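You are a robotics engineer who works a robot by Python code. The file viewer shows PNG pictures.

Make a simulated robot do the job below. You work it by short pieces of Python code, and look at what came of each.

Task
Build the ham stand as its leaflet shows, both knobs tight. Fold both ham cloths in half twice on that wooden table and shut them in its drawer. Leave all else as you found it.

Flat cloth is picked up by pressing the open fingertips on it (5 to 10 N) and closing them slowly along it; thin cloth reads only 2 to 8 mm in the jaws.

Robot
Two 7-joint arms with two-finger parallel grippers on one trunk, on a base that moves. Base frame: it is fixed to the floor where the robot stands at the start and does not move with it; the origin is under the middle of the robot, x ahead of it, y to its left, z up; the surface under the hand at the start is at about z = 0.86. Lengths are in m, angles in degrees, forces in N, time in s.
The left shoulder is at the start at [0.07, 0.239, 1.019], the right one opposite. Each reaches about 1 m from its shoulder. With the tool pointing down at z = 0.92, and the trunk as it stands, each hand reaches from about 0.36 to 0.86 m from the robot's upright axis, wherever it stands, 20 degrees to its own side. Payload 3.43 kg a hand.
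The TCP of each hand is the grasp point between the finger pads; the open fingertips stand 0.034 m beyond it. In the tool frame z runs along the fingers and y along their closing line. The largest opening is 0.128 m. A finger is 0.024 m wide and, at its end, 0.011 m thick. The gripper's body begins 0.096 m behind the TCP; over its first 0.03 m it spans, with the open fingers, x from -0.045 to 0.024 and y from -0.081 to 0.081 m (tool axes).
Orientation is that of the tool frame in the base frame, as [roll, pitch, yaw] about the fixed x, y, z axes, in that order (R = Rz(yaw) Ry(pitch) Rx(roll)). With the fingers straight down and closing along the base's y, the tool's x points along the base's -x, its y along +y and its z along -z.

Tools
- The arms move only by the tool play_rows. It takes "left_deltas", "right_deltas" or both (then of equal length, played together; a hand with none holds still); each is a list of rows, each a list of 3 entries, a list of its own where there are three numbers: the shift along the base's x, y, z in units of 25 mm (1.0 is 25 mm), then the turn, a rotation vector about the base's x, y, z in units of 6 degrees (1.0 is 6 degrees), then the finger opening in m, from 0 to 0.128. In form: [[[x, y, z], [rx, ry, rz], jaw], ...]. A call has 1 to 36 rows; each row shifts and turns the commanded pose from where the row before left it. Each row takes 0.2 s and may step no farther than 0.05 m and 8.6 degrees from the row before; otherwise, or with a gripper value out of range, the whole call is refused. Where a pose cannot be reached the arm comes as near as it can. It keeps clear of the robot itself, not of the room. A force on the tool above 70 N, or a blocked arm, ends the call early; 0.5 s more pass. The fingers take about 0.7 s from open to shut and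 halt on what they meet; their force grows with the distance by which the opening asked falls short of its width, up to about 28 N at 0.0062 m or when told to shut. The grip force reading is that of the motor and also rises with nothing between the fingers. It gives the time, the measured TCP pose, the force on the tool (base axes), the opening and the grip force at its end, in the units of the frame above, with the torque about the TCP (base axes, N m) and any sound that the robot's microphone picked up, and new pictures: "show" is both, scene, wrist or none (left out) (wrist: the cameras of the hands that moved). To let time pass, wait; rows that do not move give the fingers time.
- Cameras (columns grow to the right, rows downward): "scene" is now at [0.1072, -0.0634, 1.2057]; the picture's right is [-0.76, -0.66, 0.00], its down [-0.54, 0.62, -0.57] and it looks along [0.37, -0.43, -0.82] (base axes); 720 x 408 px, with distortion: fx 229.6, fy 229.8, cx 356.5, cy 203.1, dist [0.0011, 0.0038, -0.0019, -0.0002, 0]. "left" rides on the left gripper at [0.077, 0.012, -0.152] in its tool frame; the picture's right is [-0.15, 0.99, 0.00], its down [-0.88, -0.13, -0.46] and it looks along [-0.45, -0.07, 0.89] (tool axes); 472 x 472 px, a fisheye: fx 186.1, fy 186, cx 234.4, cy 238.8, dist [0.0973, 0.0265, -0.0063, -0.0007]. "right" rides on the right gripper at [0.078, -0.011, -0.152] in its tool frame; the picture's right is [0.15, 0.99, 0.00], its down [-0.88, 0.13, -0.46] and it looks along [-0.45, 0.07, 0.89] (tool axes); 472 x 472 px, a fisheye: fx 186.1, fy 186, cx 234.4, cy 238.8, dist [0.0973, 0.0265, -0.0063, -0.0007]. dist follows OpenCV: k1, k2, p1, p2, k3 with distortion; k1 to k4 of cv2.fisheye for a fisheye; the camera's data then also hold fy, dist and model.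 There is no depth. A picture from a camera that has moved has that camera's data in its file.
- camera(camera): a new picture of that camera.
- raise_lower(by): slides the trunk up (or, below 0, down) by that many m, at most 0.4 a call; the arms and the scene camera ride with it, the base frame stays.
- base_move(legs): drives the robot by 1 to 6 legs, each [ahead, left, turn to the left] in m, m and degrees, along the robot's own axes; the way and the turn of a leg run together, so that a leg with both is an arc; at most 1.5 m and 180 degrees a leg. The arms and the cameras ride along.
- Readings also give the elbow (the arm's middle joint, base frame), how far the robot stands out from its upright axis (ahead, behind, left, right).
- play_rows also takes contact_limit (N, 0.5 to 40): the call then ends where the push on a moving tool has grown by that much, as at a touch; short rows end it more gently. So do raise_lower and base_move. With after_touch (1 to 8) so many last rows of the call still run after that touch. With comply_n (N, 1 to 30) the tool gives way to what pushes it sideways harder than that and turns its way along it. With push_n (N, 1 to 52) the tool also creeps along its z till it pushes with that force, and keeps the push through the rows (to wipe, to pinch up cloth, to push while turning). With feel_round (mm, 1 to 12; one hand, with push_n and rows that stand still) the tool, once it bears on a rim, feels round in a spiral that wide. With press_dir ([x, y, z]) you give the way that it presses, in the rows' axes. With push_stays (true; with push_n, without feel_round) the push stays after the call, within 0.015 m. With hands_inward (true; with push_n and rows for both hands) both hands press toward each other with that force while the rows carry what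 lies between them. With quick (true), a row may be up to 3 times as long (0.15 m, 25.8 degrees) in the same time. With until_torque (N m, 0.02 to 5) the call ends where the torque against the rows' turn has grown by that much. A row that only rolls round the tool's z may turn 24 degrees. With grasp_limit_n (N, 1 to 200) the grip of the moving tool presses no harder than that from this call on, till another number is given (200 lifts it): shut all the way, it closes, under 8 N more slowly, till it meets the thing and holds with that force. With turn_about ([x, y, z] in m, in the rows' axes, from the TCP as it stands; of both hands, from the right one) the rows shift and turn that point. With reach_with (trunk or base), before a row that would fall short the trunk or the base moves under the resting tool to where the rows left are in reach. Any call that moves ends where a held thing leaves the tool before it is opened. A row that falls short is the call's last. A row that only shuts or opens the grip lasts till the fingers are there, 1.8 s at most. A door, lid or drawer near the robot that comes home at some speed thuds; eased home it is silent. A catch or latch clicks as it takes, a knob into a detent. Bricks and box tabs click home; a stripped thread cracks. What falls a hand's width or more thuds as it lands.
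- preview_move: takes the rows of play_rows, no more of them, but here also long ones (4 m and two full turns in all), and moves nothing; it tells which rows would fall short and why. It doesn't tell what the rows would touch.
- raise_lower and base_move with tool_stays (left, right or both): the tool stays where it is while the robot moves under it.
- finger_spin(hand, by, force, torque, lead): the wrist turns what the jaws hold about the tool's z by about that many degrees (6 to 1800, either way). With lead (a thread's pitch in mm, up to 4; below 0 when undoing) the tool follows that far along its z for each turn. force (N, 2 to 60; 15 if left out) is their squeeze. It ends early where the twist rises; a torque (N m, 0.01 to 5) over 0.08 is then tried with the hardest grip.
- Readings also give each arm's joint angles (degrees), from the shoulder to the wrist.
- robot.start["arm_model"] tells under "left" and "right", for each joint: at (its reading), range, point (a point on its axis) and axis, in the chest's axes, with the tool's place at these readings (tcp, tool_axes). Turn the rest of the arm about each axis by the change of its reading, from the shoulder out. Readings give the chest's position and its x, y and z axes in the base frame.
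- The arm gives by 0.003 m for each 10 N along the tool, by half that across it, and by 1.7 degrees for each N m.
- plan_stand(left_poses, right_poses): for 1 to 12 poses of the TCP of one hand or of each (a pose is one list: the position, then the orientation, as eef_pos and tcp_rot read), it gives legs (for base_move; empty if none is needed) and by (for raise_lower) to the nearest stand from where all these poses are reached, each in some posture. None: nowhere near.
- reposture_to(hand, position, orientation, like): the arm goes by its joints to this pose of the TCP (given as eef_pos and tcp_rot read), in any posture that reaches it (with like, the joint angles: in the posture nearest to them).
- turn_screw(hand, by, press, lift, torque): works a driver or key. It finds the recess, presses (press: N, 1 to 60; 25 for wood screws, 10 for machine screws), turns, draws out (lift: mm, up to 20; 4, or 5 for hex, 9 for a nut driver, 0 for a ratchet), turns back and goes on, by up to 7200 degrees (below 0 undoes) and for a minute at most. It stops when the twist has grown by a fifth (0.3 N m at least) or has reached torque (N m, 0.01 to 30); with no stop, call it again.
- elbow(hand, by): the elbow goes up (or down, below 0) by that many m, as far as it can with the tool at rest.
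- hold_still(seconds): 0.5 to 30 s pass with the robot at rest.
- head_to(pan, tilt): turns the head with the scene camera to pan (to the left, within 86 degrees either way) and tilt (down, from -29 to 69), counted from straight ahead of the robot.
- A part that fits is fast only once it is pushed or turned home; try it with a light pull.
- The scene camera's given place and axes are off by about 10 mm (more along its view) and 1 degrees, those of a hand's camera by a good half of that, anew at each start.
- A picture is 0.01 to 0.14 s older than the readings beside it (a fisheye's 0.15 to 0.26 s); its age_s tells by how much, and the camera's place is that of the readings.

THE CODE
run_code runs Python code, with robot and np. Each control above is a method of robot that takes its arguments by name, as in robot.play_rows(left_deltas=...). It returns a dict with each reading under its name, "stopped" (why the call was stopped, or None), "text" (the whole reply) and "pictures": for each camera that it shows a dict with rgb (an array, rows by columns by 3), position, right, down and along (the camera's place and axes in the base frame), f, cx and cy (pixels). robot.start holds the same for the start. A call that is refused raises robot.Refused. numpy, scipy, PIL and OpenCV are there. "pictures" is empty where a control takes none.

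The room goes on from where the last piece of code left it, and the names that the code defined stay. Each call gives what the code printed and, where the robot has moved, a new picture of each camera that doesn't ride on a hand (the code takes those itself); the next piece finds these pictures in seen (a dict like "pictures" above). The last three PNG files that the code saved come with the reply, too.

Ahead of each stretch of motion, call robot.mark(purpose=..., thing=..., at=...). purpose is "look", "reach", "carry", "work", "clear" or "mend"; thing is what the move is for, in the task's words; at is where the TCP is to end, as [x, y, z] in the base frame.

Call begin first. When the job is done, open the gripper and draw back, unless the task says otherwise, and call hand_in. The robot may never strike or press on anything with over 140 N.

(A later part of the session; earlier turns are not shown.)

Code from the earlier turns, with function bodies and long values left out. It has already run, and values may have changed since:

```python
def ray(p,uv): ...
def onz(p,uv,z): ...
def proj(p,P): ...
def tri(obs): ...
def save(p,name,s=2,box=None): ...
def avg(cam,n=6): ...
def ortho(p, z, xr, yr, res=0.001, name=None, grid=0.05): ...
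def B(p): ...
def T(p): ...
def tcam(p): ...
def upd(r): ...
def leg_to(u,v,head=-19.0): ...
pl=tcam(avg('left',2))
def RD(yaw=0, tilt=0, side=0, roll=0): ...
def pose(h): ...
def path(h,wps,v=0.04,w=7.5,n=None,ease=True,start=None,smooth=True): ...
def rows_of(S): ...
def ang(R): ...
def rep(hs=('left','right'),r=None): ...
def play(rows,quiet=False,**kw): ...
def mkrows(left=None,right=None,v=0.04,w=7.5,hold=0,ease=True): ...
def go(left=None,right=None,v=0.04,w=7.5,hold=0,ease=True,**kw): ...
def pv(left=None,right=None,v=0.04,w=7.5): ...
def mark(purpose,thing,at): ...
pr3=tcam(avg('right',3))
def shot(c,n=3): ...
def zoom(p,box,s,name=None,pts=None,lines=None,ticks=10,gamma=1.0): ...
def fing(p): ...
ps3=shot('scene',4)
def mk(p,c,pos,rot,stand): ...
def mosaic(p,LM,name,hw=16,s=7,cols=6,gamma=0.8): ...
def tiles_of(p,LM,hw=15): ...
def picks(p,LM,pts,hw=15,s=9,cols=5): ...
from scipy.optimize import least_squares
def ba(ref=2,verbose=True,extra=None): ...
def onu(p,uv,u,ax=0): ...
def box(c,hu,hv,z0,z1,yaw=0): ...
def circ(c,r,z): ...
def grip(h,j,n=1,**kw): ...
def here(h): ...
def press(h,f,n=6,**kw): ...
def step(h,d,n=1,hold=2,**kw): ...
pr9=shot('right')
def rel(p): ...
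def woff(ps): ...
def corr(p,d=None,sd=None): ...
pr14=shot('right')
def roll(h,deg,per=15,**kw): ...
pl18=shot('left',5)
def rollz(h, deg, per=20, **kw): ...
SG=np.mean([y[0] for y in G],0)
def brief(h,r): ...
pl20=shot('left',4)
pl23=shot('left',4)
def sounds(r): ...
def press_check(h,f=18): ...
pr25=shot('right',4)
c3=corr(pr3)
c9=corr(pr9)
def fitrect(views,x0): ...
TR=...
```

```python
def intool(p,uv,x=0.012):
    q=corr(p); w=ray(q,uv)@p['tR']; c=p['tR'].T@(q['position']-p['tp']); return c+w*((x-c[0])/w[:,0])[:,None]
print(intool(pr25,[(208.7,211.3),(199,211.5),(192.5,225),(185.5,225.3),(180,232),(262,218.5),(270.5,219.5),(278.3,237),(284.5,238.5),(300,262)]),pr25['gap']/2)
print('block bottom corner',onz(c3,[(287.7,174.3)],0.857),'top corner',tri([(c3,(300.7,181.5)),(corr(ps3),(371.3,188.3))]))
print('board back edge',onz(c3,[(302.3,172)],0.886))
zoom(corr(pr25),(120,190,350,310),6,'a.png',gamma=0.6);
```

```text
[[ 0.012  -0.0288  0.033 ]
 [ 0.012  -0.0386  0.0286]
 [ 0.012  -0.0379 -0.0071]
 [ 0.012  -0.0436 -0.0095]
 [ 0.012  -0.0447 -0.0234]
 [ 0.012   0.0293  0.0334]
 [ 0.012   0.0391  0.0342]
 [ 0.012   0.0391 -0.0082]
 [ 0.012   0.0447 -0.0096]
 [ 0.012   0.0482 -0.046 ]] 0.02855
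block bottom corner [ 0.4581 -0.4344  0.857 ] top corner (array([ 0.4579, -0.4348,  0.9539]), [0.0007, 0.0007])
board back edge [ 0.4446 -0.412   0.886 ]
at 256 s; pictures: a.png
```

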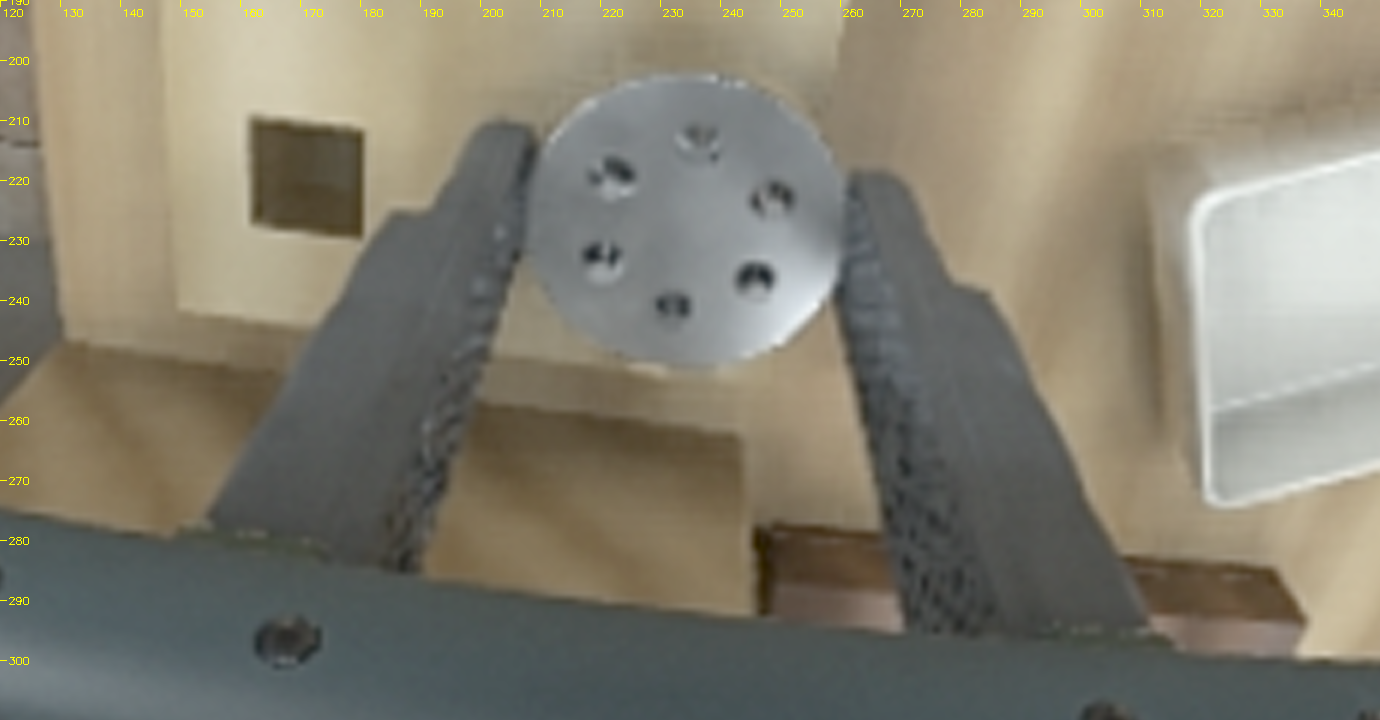

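```python
TC=TR[:2]; ty=np.degrees(TR[2])
mark('reach','drip tray',[*TC,0.9155])
r=go(right=[([0.384,-0.067,1.02],RD(yaw=45),0.08),([0.23,-0.25,1.06],RD(yaw=35),0.1),([0.21,-0.45,1.05],RD(yaw=ty),0.106),([0.29,-0.512,0.99],),([*TC,0.96],)])
pr27=shot('right',4); c27=corr(pr27); ps27=shot('scene',5); cs27=corr(ps27)
zoom(c27,(160,130,310,280),6,'a.png',lines=box(TC,0.065,0.043,0.887,0.887,ty))
q=proj(cs27,[0.384,-0.068,0.94])[0].astype(int); zoom(cs27,(q[0]-30,q[1]-35,q[0]+120,q[1]+50),8,'b.png',gamma=0.8);
```

```text
> right joints allow a turn about the tool's z of: [130.0, -210.0]
right [ 0.3047 -0.5146  0.9603] {'z': [-0.003, -0.005, -1.0], 'yaw': 23.5} F [0.1 0.3 0.5] M [-0.05  0.02  0.01] gap 0.1058 gf 0.0 q [83.4, 45.7, -94.5, 113.7, 82.0, -83.6, 45.3]
at 260 s; pictures: scene, a.png, b.png
```

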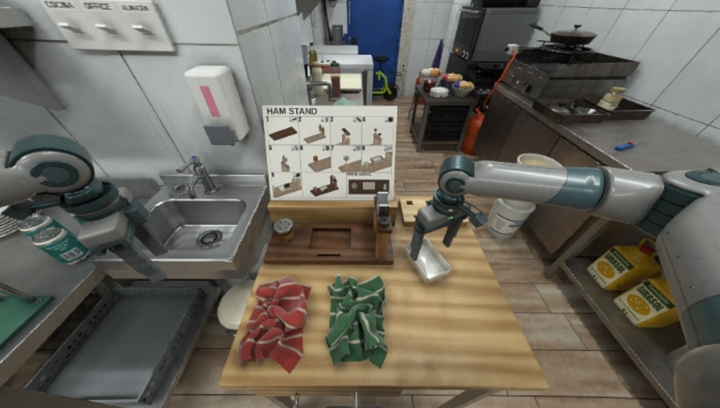

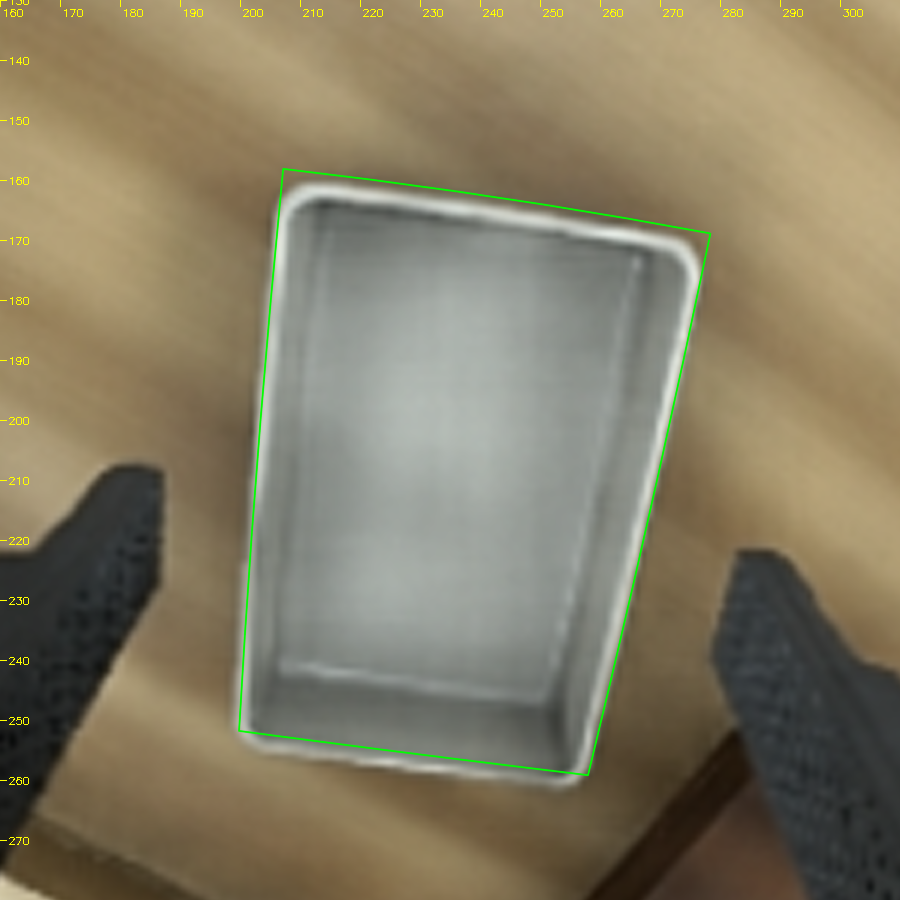

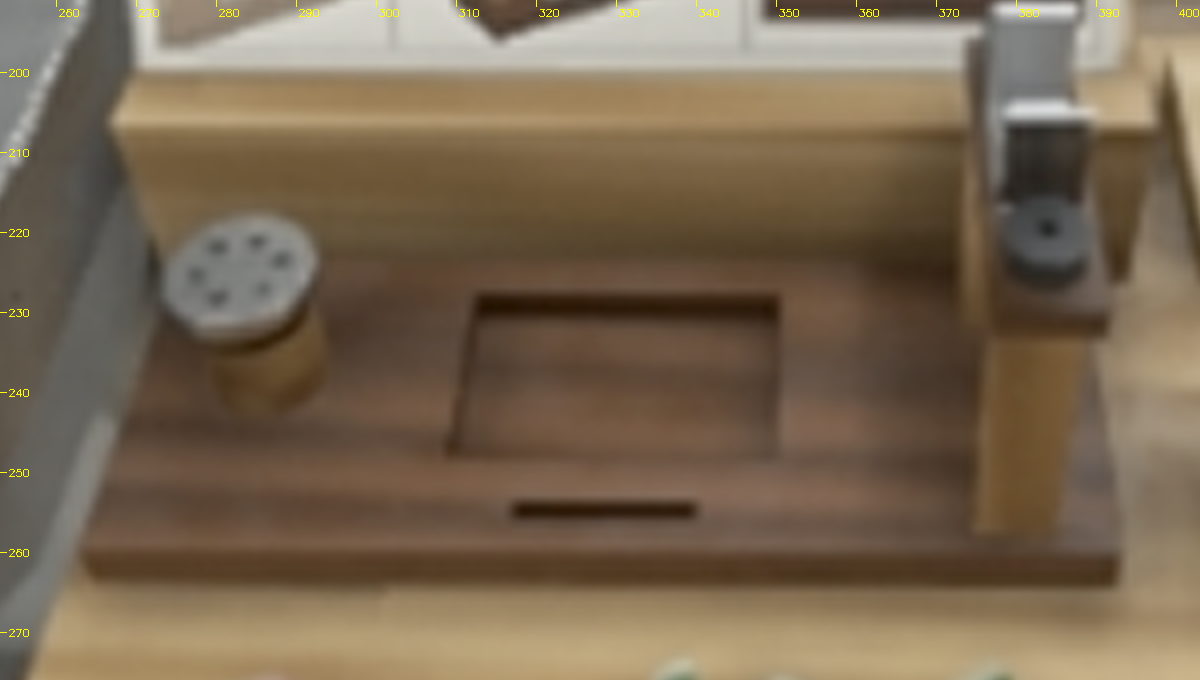

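```python
TR2=fitrect([(c27,[(220,162.5),(265,169),(273.5,185),(259.5,245),(248,259.5),(210,255),(206,175),(200.7,240)])]*2+[(c3,[(245,65.3),(275,58.7),(283,68),(294,115),(290,122.8),(260,130),(240.2,75),(254,125)]),(c9,[(330,194),(372,185),(377.5,190),(376.3,215),(370,221),(332,230.8),(324.5,200),(326,226)])],TR); print(TR2,np.degrees(TR2[2]))
TC=TR2[:2]+0.0005*np.array([0.92,0.4]); ty=np.degrees(TR2[2])
r=go(right=[([*TC,0.9155],RD(yaw=ty),0.1)],v=0.02,quiet=True)
grip('right',0.0); gt=pose('right')
RC=np.array([0.3843,-0.212])
mark('carry','drip tray',[*RC,0.925])
r=go(right=[([0.29,-0.52,0.975],RD(yaw=ty)),([0.185,-0.49,1.01],RD(yaw=50)),([0.175,-0.33,1.01],RD(yaw=80)),([0.23,-0.225,1.01],RD(yaw=90)),([0.36,-0.212,0.985],),([*RC,0.962],)])
pr28=shot('right',4); c28=corr(pr28); ps28=shot('scene',5); cs28=corr(ps28)
tp=here('right'); zr=TR2[5]+tp[2]-gt[0][2]
ln=box(tp,0.043,0.065,zr,zr)+box(RC,0.0443,0.0667,0.886,0.886)
zoom(c28,(160,130,310,290),6,'a.png',lines=ln)
zoom(cs28,(295,200,365,265),12,'b.png',gamma=0.8,lines=ln);
```

```text
[-0.3  0.1  0.2 -0.6  0.2  0.7 -0.5 -0.3 -0.3  0.1  0.2 -0.6  0.2  0.7 -0.5 -0.3  0.8  0.6  0.3  0.2 -1.2 -0.8 -0.4 -0.8  1.5  1.2 -0.5 -0.6 -0.2
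  0.4 -0.   0.3]
[ 0.3069 -0.5137  0.4099  0.1276  0.0827  0.8903] 23.48710552908116
  > right joints allow a turn about the tool's z of: [130.0, -210.0]
right [ 0.3082 -0.5129  0.9152] {'z': [0.002, 0.001, -1.0], 'yaw': 23.5} F [0.1 0.3 0.6] M [0.06 0.   0.  ] gap 0.0843 gf 27.8 q [79.1, 44.9, -95.7, 111.4, 77.5, -80.3, 44.6]
  > right joints allow a turn about the tool's z of: [190.0, -150.0]
right [ 0.3839 -0.2114  0.9619] {'z': [-0.005, 0.003, -1.0], 'yaw': 90.2} F [-0.4  0.4 -1.6] M [-0.07 -0.07  0.  ] gap 0.0843 gf 27.9 q [84.5, 4.1, -94.3, 77.6, 85.8, -83.9, -16.0]
at 266 s; pictures: scene, a.png, b.png
```

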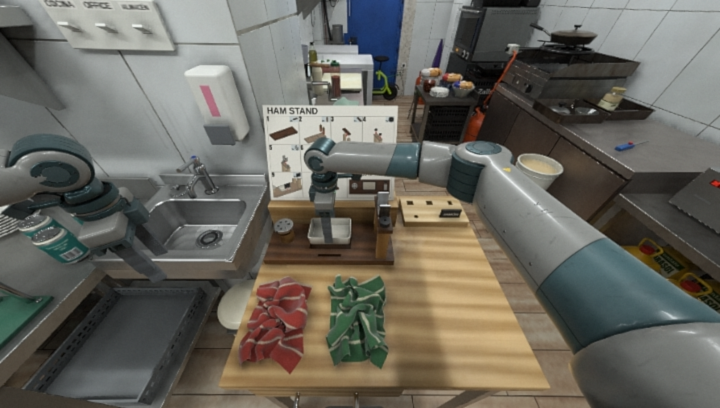

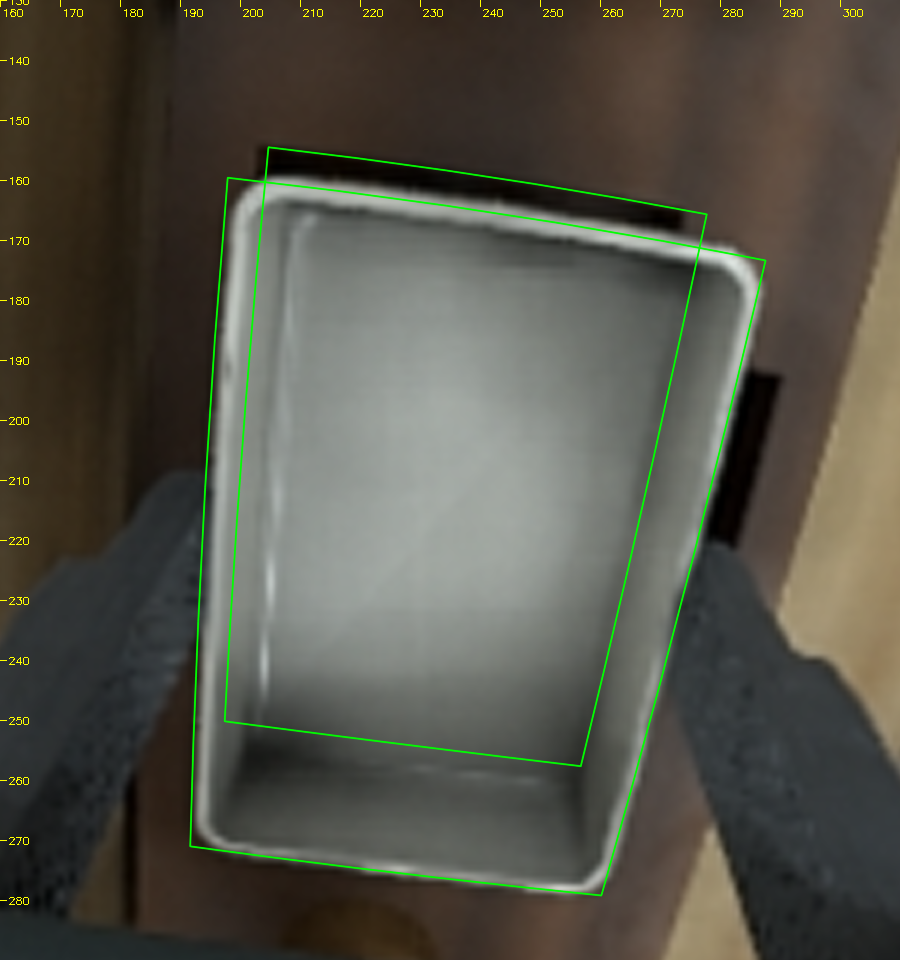

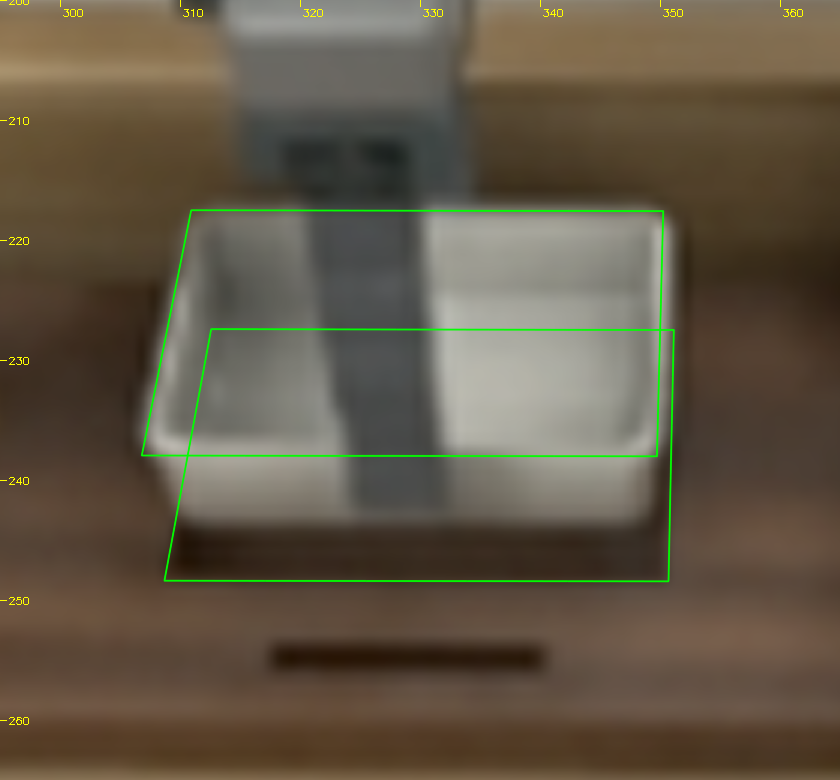

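```python
print(onz(c28,[(202.8,154.2),(274,165.6),(290,192.6),(284.3,191.8)],0.886))
ortho(c28,0.886,(0.28,0.47),(-0.31,-0.11),res=0.0002,name='c.png',grid=0.01);
im=ortho(cs27,0.886,(0.28,0.47),(-0.31,-0.11),res=0.0002,name='b.png',grid=0.01);
```

```text
[[ 0.4308 -0.2788  0.886 ]
 [ 0.3445 -0.2779  0.886 ]
 [ 0.3167 -0.2485  0.886 ]
 [ 0.3244 -0.2482  0.886 ]]
at 266 s; pictures: c.png, b.png
```

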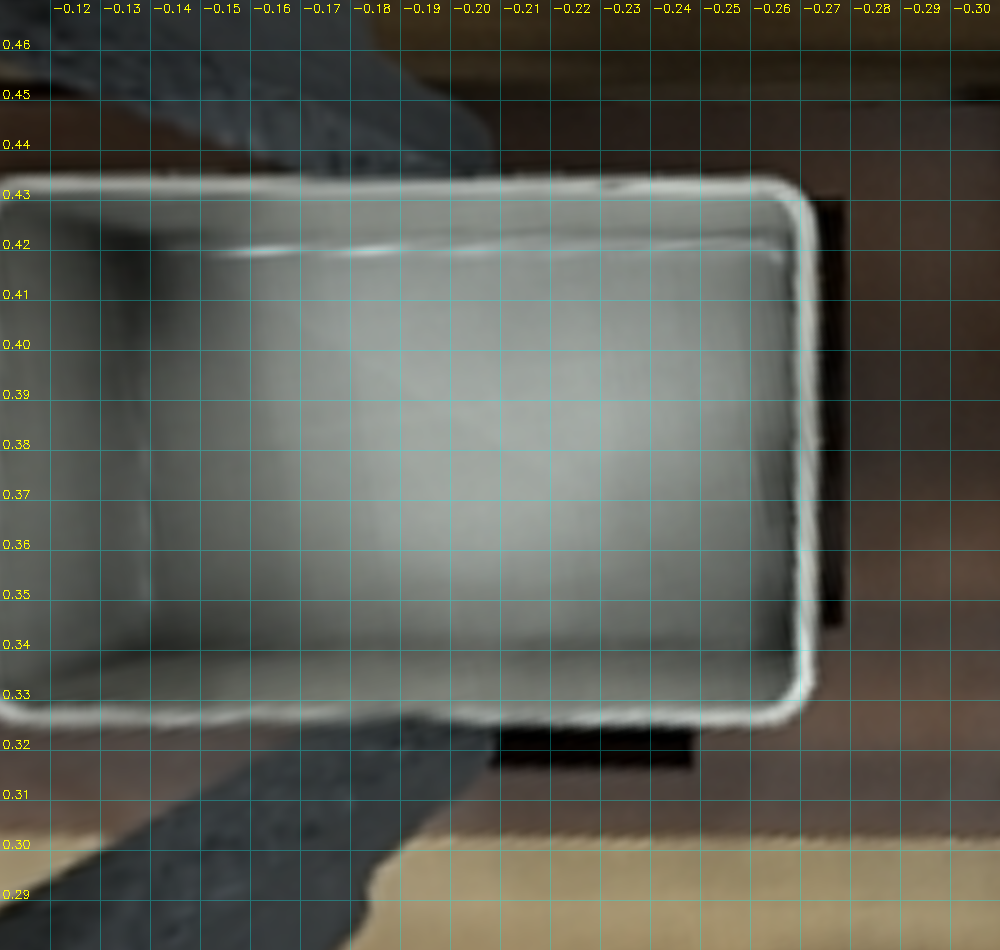

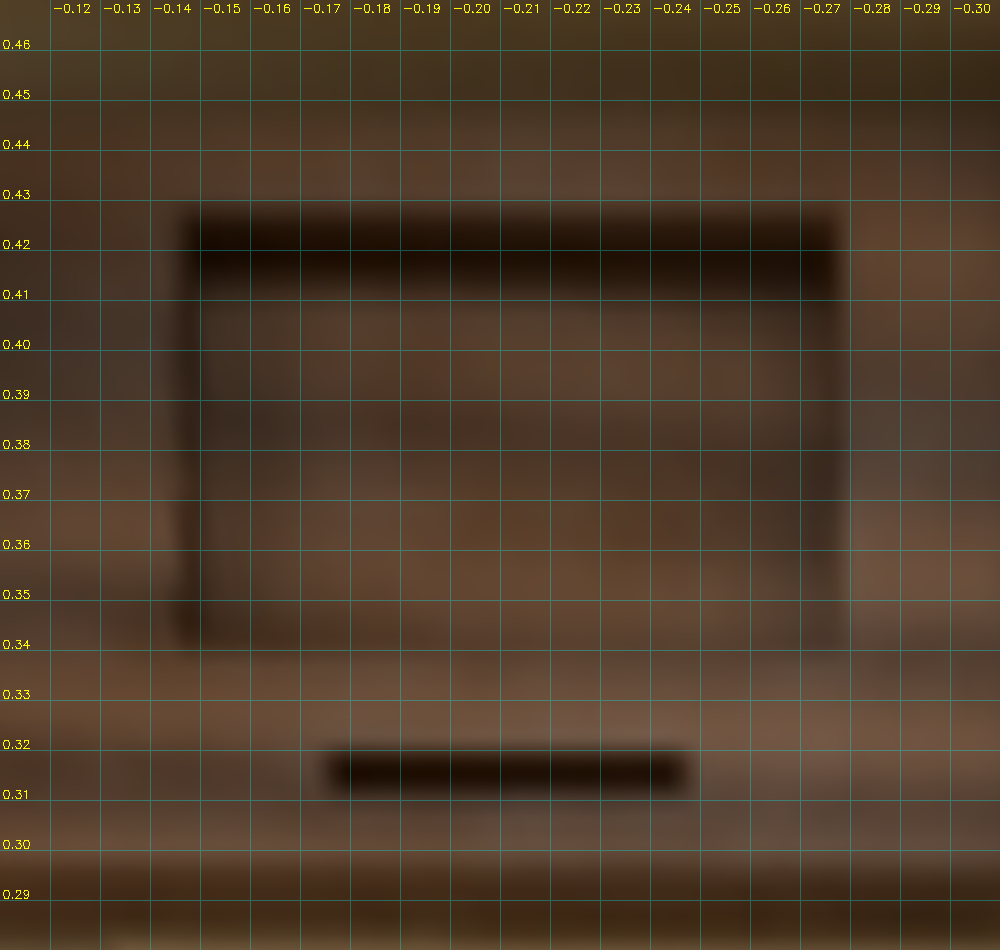

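```python
r=upd(robot.hold_still(seconds=0.5)); rep('right',r)
pr29=shot('right',4); c29=corr(pr29); print(pr28['age_s'],pr29['age_s'],pr28['position'],pr29['position'])
ortho(c29,0.886,(0.28,0.47),(-0.31,-0.11),res=0.0002,name='c.png',grid=0.01);
```

```text
right [ 0.384  -0.2117  0.9617] {'z': [-0.003, 0.003, -1.0], 'yaw': 90.1} F [-0.9  0.1 -1.5] M [-0.04 -0.16  0.01] gap 0.0843 gf 28.0 q [84.5, 4.1, -94.3, 77.7, 85.7, -83.9, -16.0]
0.202 0.212 [ 0.3953 -0.2911  1.1136] [ 0.3953 -0.2913  1.1135]
at 267 s; pictures: scene, c.png
```

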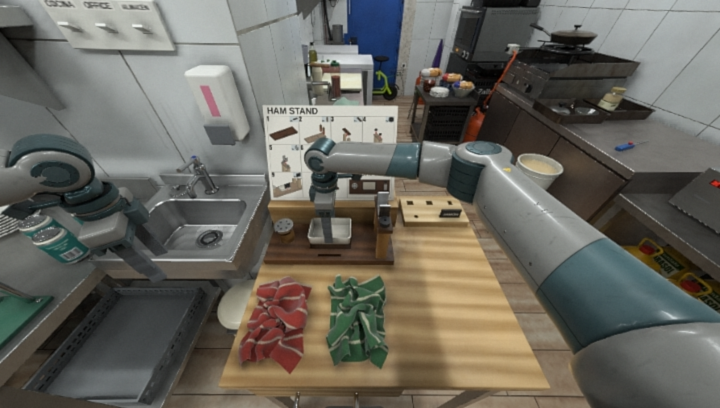

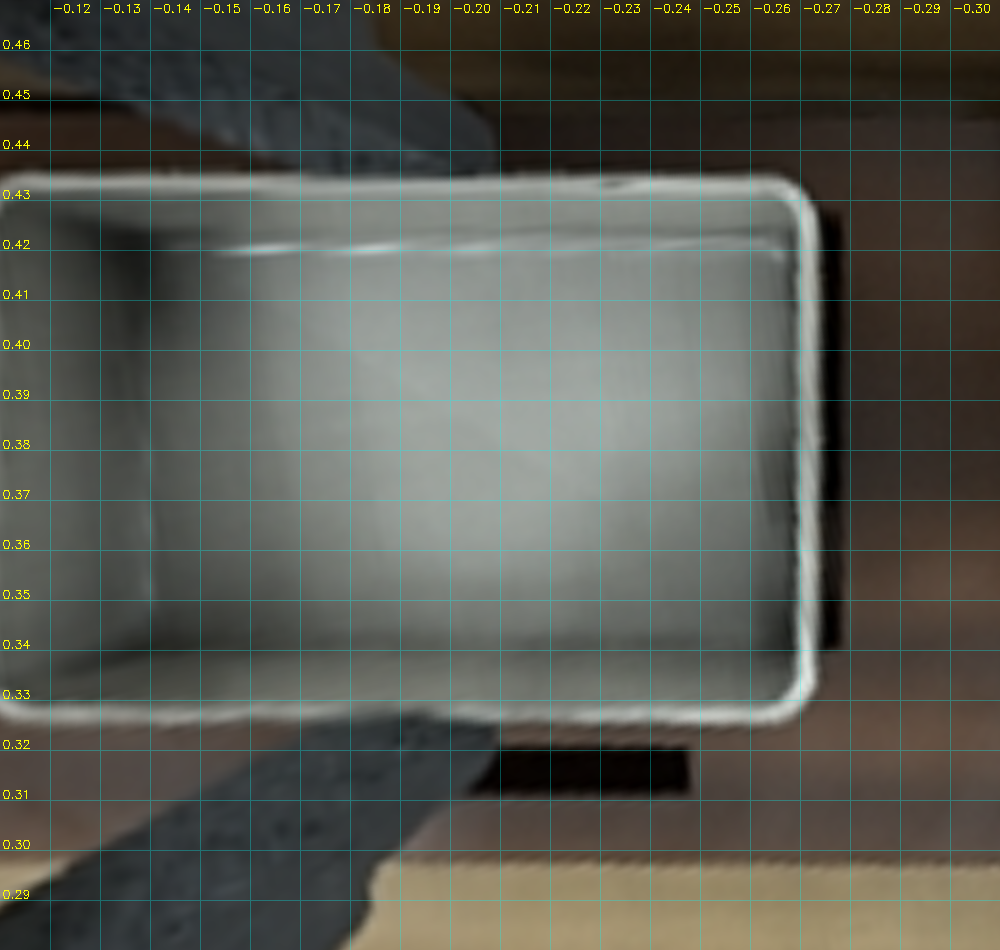

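```python
mark('work','drip tray',[0.384,-0.211,0.925])
r=go(right=[([0.384,-0.2112,0.955],RD(yaw=90)),([0.384,-0.2112,0.92],)],v=0.004,contact_limit=6)
pr30=shot('right',3); c30=corr(pr30); ps30=shot('scene',5); cs30=corr(ps30)
zoom(c30,(160,130,310,290),6,'a.png',lines=box(RC,0.0443,0.0667,0.886,0.886))
zoom(cs30,(295,200,365,265),12,'b.png',gamma=0.8);
```

```text
STOPPED: stopped in row 12 (right hand): the force on the tool changed by as much as was asked; the commanded pose now lies on the row's line, as far along as the tool got
  > right joints allow a turn about the tool's z of: [190.0, -150.0]
  > stopped in row 12 (right hand): the force on the tool changed by as much as was asked; the commanded pose now lies on the row's line, as far along as the tool got
right [ 0.3849 -0.2109  0.9255] {'z': [0.002, -0.005, -1.0], 'yaw': 90.1} F [-0.3  0.1 -0.4] M [ 0.01 -0.01  0.02] gap 0.0843 gf 28.4 q [81.6, 3.4, -95.6, 75.9, 83.0, -82.1, -16.6]
at 270 s; pictures: scene, a.png, b.png
```

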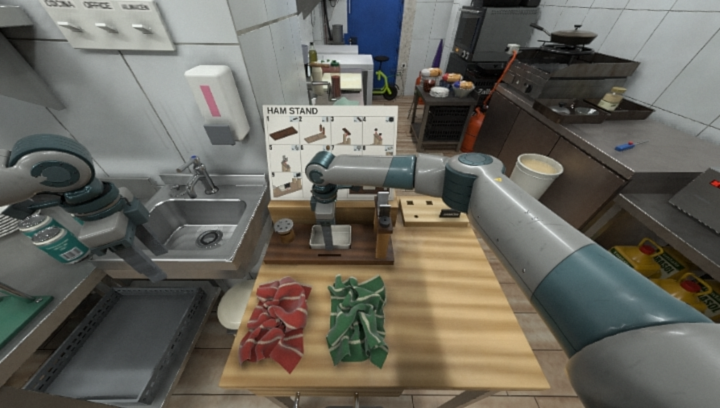

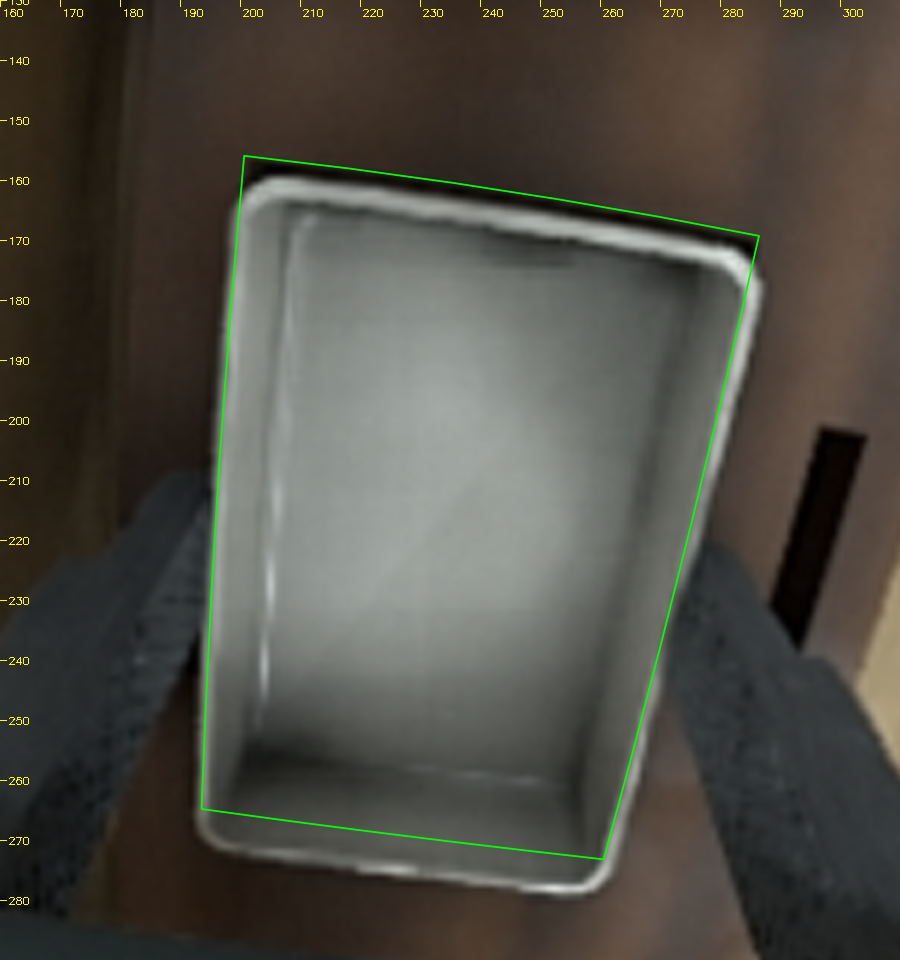

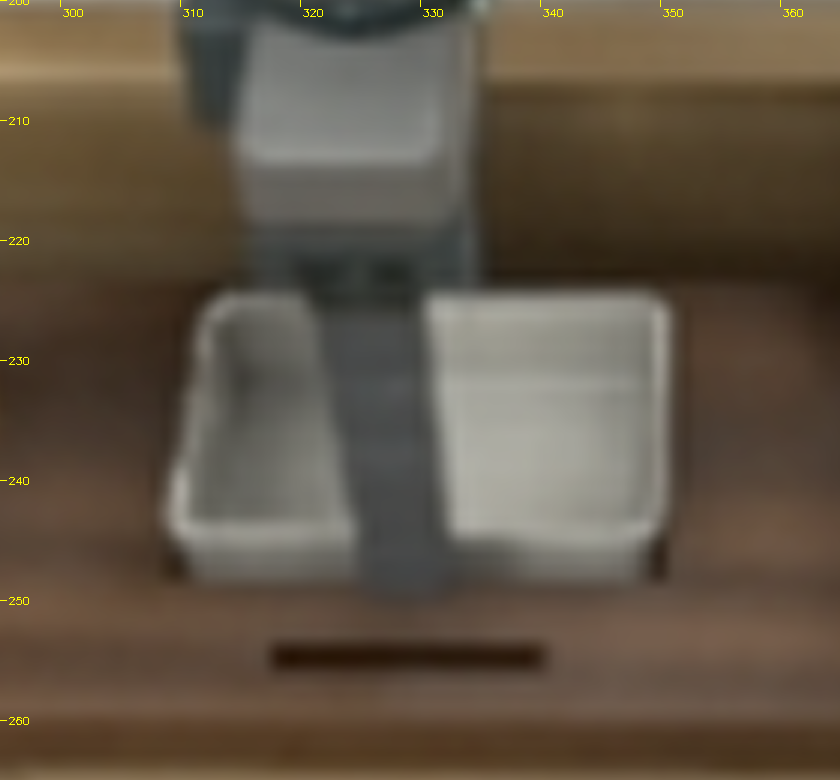

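```python
mark('clear','drip tray',[0.385,-0.211,1.0])
play({'right':[[[0,0,0],[0,0,0],0.093]]},quiet=True)
mark('reach','sign',[SG[0],SG[1],0.941])
r=go(right=[([0.384,-0.211,0.99],RD(yaw=90),0.093),([0.375,-0.235,1.13],None,0.07),([0.385,-0.45,1.14],None,0.04),([SG[0],SG[1],1.02],None,0.03),([SG[0],SG[1],0.975],None,0.03)],hold=2)
pr31=shot('right',3); c31=corr(pr31)
zoom(c31,(190,160,290,280),8,'a.png',lines=box(SG,0.004,0.035,0.9237,0.9237),gamma=0.7);
```

```text
> right joints allow a turn about the tool's z of: [230.0, -110.0]
right [ 0.4841 -0.6336  0.9747] {'z': [0.0, 0.007, -1.0], 'yaw': 90.0} F [-0.4  0.3  0.4] M [-0.04 -0.08  0.02] gap 0.0302 gf 0.0 q [83.4, 40.4, -88.6, 71.5, 86.4, -85.2, -58.7]
at 275 s; pictures: scene, a.png
```

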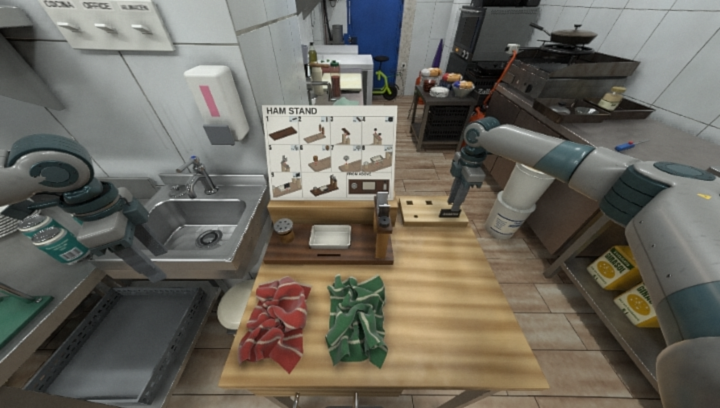

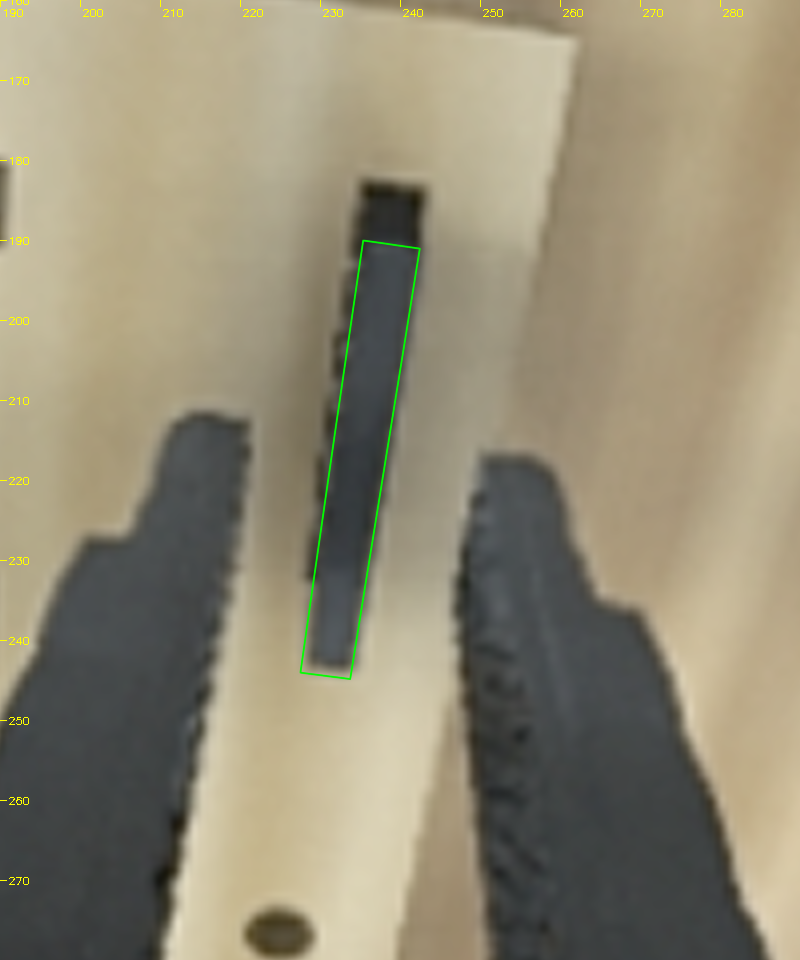

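```python
r=go(right=[([0.4833,-0.6335,0.941],RD(yaw=90),0.024)],v=0.02,quiet=True)
grip('right',0.0); gs=pose('right')
SLT=np.array([0.316,-0.2118])
mark('carry','sign',[*SLT,0.939])
r=go(right=[(gs[0]+[0,0,0.026],)],v=0.013,ease=False,quiet=True)
r=go(right=[([0.44,-0.62,1.01],RD(yaw=90)),([0.235,-0.47,1.03],),([0.225,-0.30,1.03],),([0.29,-0.22,1.01],),([*SLT,0.975],)],hold=2)
pr32=shot('right',3); c32=corr(pr32); tp=here('right'); zs=0.9237+tp[2]-gs[0][2]
zoom(c32,(190,160,290,280),8,'a.png',lines=box(tp,0.004,0.035,zs,zs)+box(SLT,0.0045,0.036,0.886,0.886),gamma=0.6)
ps32=shot('scene',5); cs32=corr(ps32); zoom(cs32,(295,215,365,270),12,'b.png',gamma=0.7);
```

```text
> right joints allow a turn about the tool's z of: [230.0, -110.0]
right [ 0.4836 -0.6333  0.9408] {'z': [-0.002, -0.003, -1.0], 'yaw': 90.0} F [-0.2  0.   0.3] M [ 0.   -0.03  0.02] gap 0.0073 gf 27.6 q [81.4, 39.5, -90.5, 70.1, 85.6, -82.1, -58.8]
  > right joints allow a turn about the tool's z of: [180.0, -160.0]
right [ 0.3156 -0.2106  0.9745] {'z': [0.0, -0.0, -1.0], 'yaw': 89.9} F [-0.2  0.  -1. ] M [-0.01 -0.03  0.01] gap 0.0073 gf 27.6 q [83.5, 6.6, -92.0, 92.4, 83.2, -87.4, -3.7]
at 282 s; pictures: scene, a.png, b.png
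```

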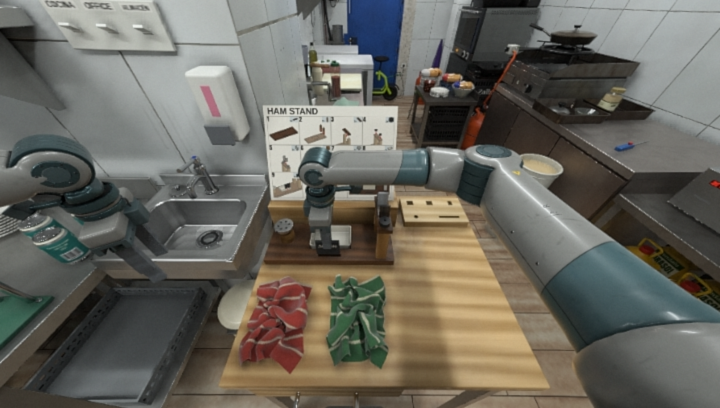

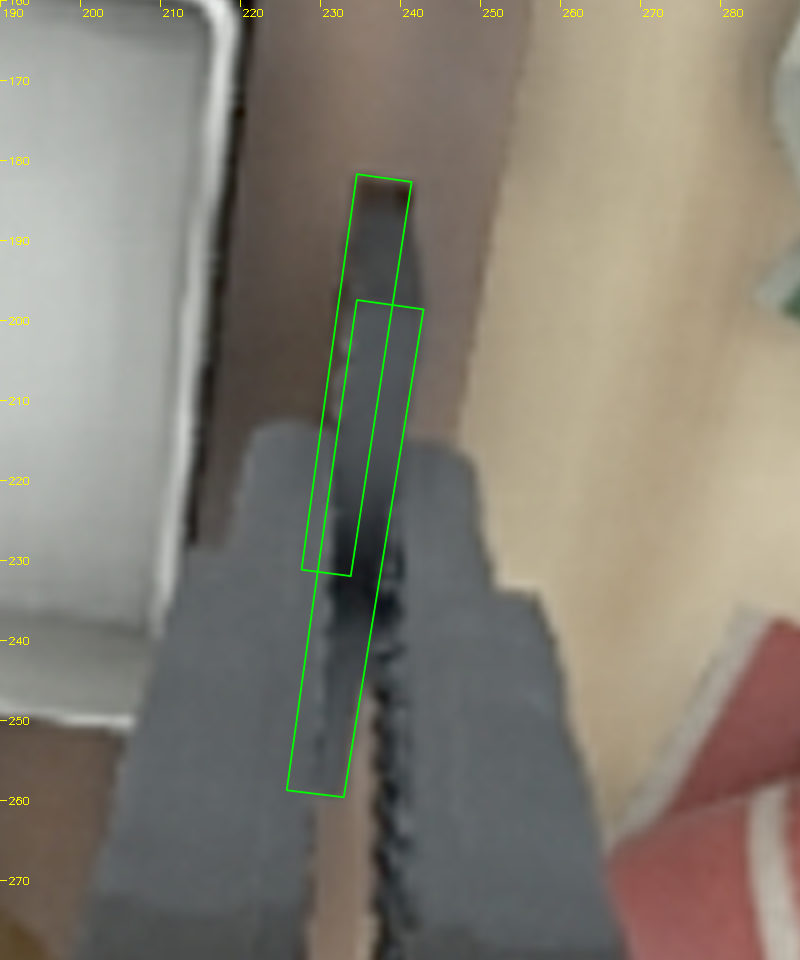

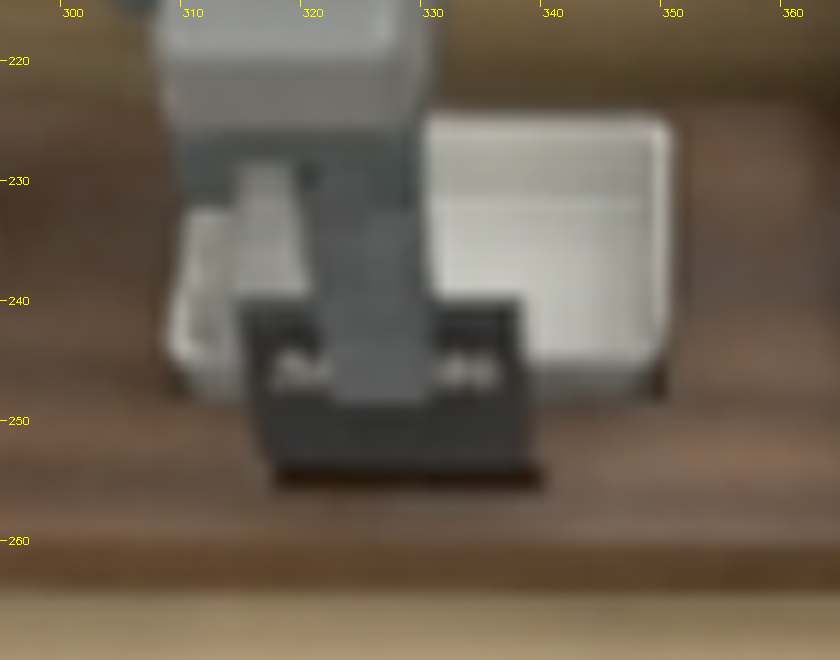

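```python
mark('work','sign',[0.316,-0.2115,0.939])
r=go(right=[([0.3161,-0.2115,0.970],RD(yaw=90)),([0.3161,-0.2115,0.93],)],v=0.004,contact_limit=6)
```

```text
STOPPED: stopped in row 11 (right hand): the force on the tool changed by as much as was asked; the commanded pose now lies on the row's line, as far along as the tool got
  > right joints allow a turn about the tool's z of: [190.0, -160.0]
  > stopped in row 11 (right hand): the force on the tool changed by as much as was asked; the commanded pose now lies on the row's line, as far along as the tool got
right [ 0.3164 -0.2118  0.9456] {'z': [-0.002, -0.002, -1.0], 'yaw': 89.9} F [-0.9  0.   1.2] M [-0.02 -0.06  0.  ] gap 0.0073 gf 27.3 q [81.1, 6.5, -93.2, 91.3, 80.9, -85.9, -4.4]
at 284 s; pictures: scene
```

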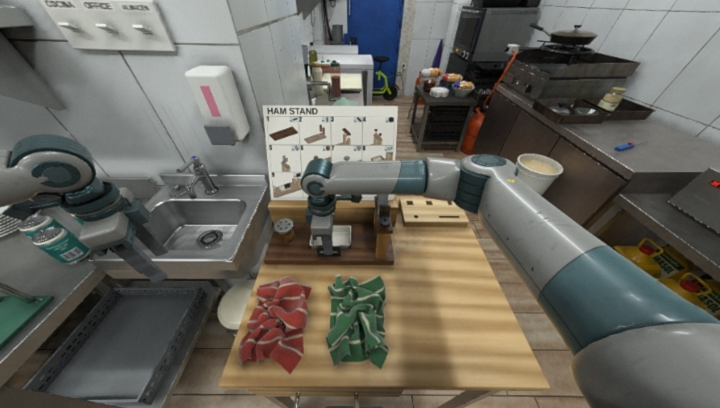

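```python
e=onu(cs32,[(327,239.8),(328,253.6)],0.312); print(e,'height',e[0,2]-e[1,2],'bottom now',e[1,2]-(0.9745-0.9456))
r=press('right',16,4)
```

```text
[[ 0.312  -0.2123  0.9645]
 [ 0.312  -0.2098  0.8977]] height 0.06681378820530781 bottom now 0.8688216204684068
  > right joints allow a turn about the tool's z of: [190.0, -160.0]
right [ 0.3162 -0.2118  0.9455] {'z': [0.002, -0.002, -1.0], 'yaw': 89.9} F [-1.4 -1.4 16.3] M [-0.11 -0.03  0.02] gap 0.0073 gf 27.7 q [81.0, 6.4, -93.2, 91.0, 80.7, -85.9, -4.6]
at 285 s; pictures: scene
```

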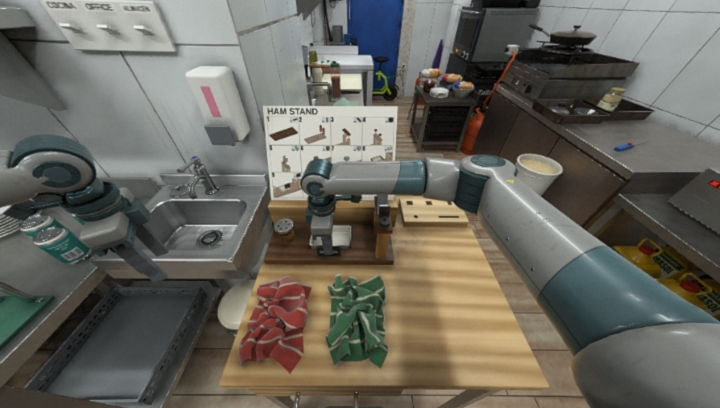

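```python
r=step('right',[0,0,0.007],1,hold=0,quiet=True)
mark('clear','sign',[0.316,-0.212,1.02])
play({'right':[[[0,0,0],[0,0,0],0.02]]},quiet=True)
r=go(right=[([0.316,-0.212,1.0],RD(yaw=90),0.02),([0.2,-0.33,1.07],RD(yaw=45),0.05)],hold=2)
pr33=shot('right',4); c33=corr(pr33); ps33=shot('scene',5); cs33=corr(ps33)
ortho(c33,0.865,(-0.02,0.32),(-0.45,0.05),res=0.0004,name='a.png',grid=0.05)
ortho(corr(pl18),0.865,(-0.02,0.32),(-0.45,0.05),res=0.0004,name='b.png',grid=0.05)
zoom(cs33,(215,170,420,408),5,'c.png',gamma=0.85);
```

```text
> right joints allow a turn about the tool's z of: [110.0, -230.0]
right [ 0.2    -0.3301  1.07  ] {'z': [-0.005, 0.005, -1.0], 'yaw': 45.2} F [-0.2  0.   0.1] M [ 0.01 -0.04  0.  ] gap 0.051 gf 0.0 q [89.4, 23.1, -84.7, 125.3, 92.5, -94.1, 57.3]
at 289 s; pictures: scene, a.png, b.png, c.png
```

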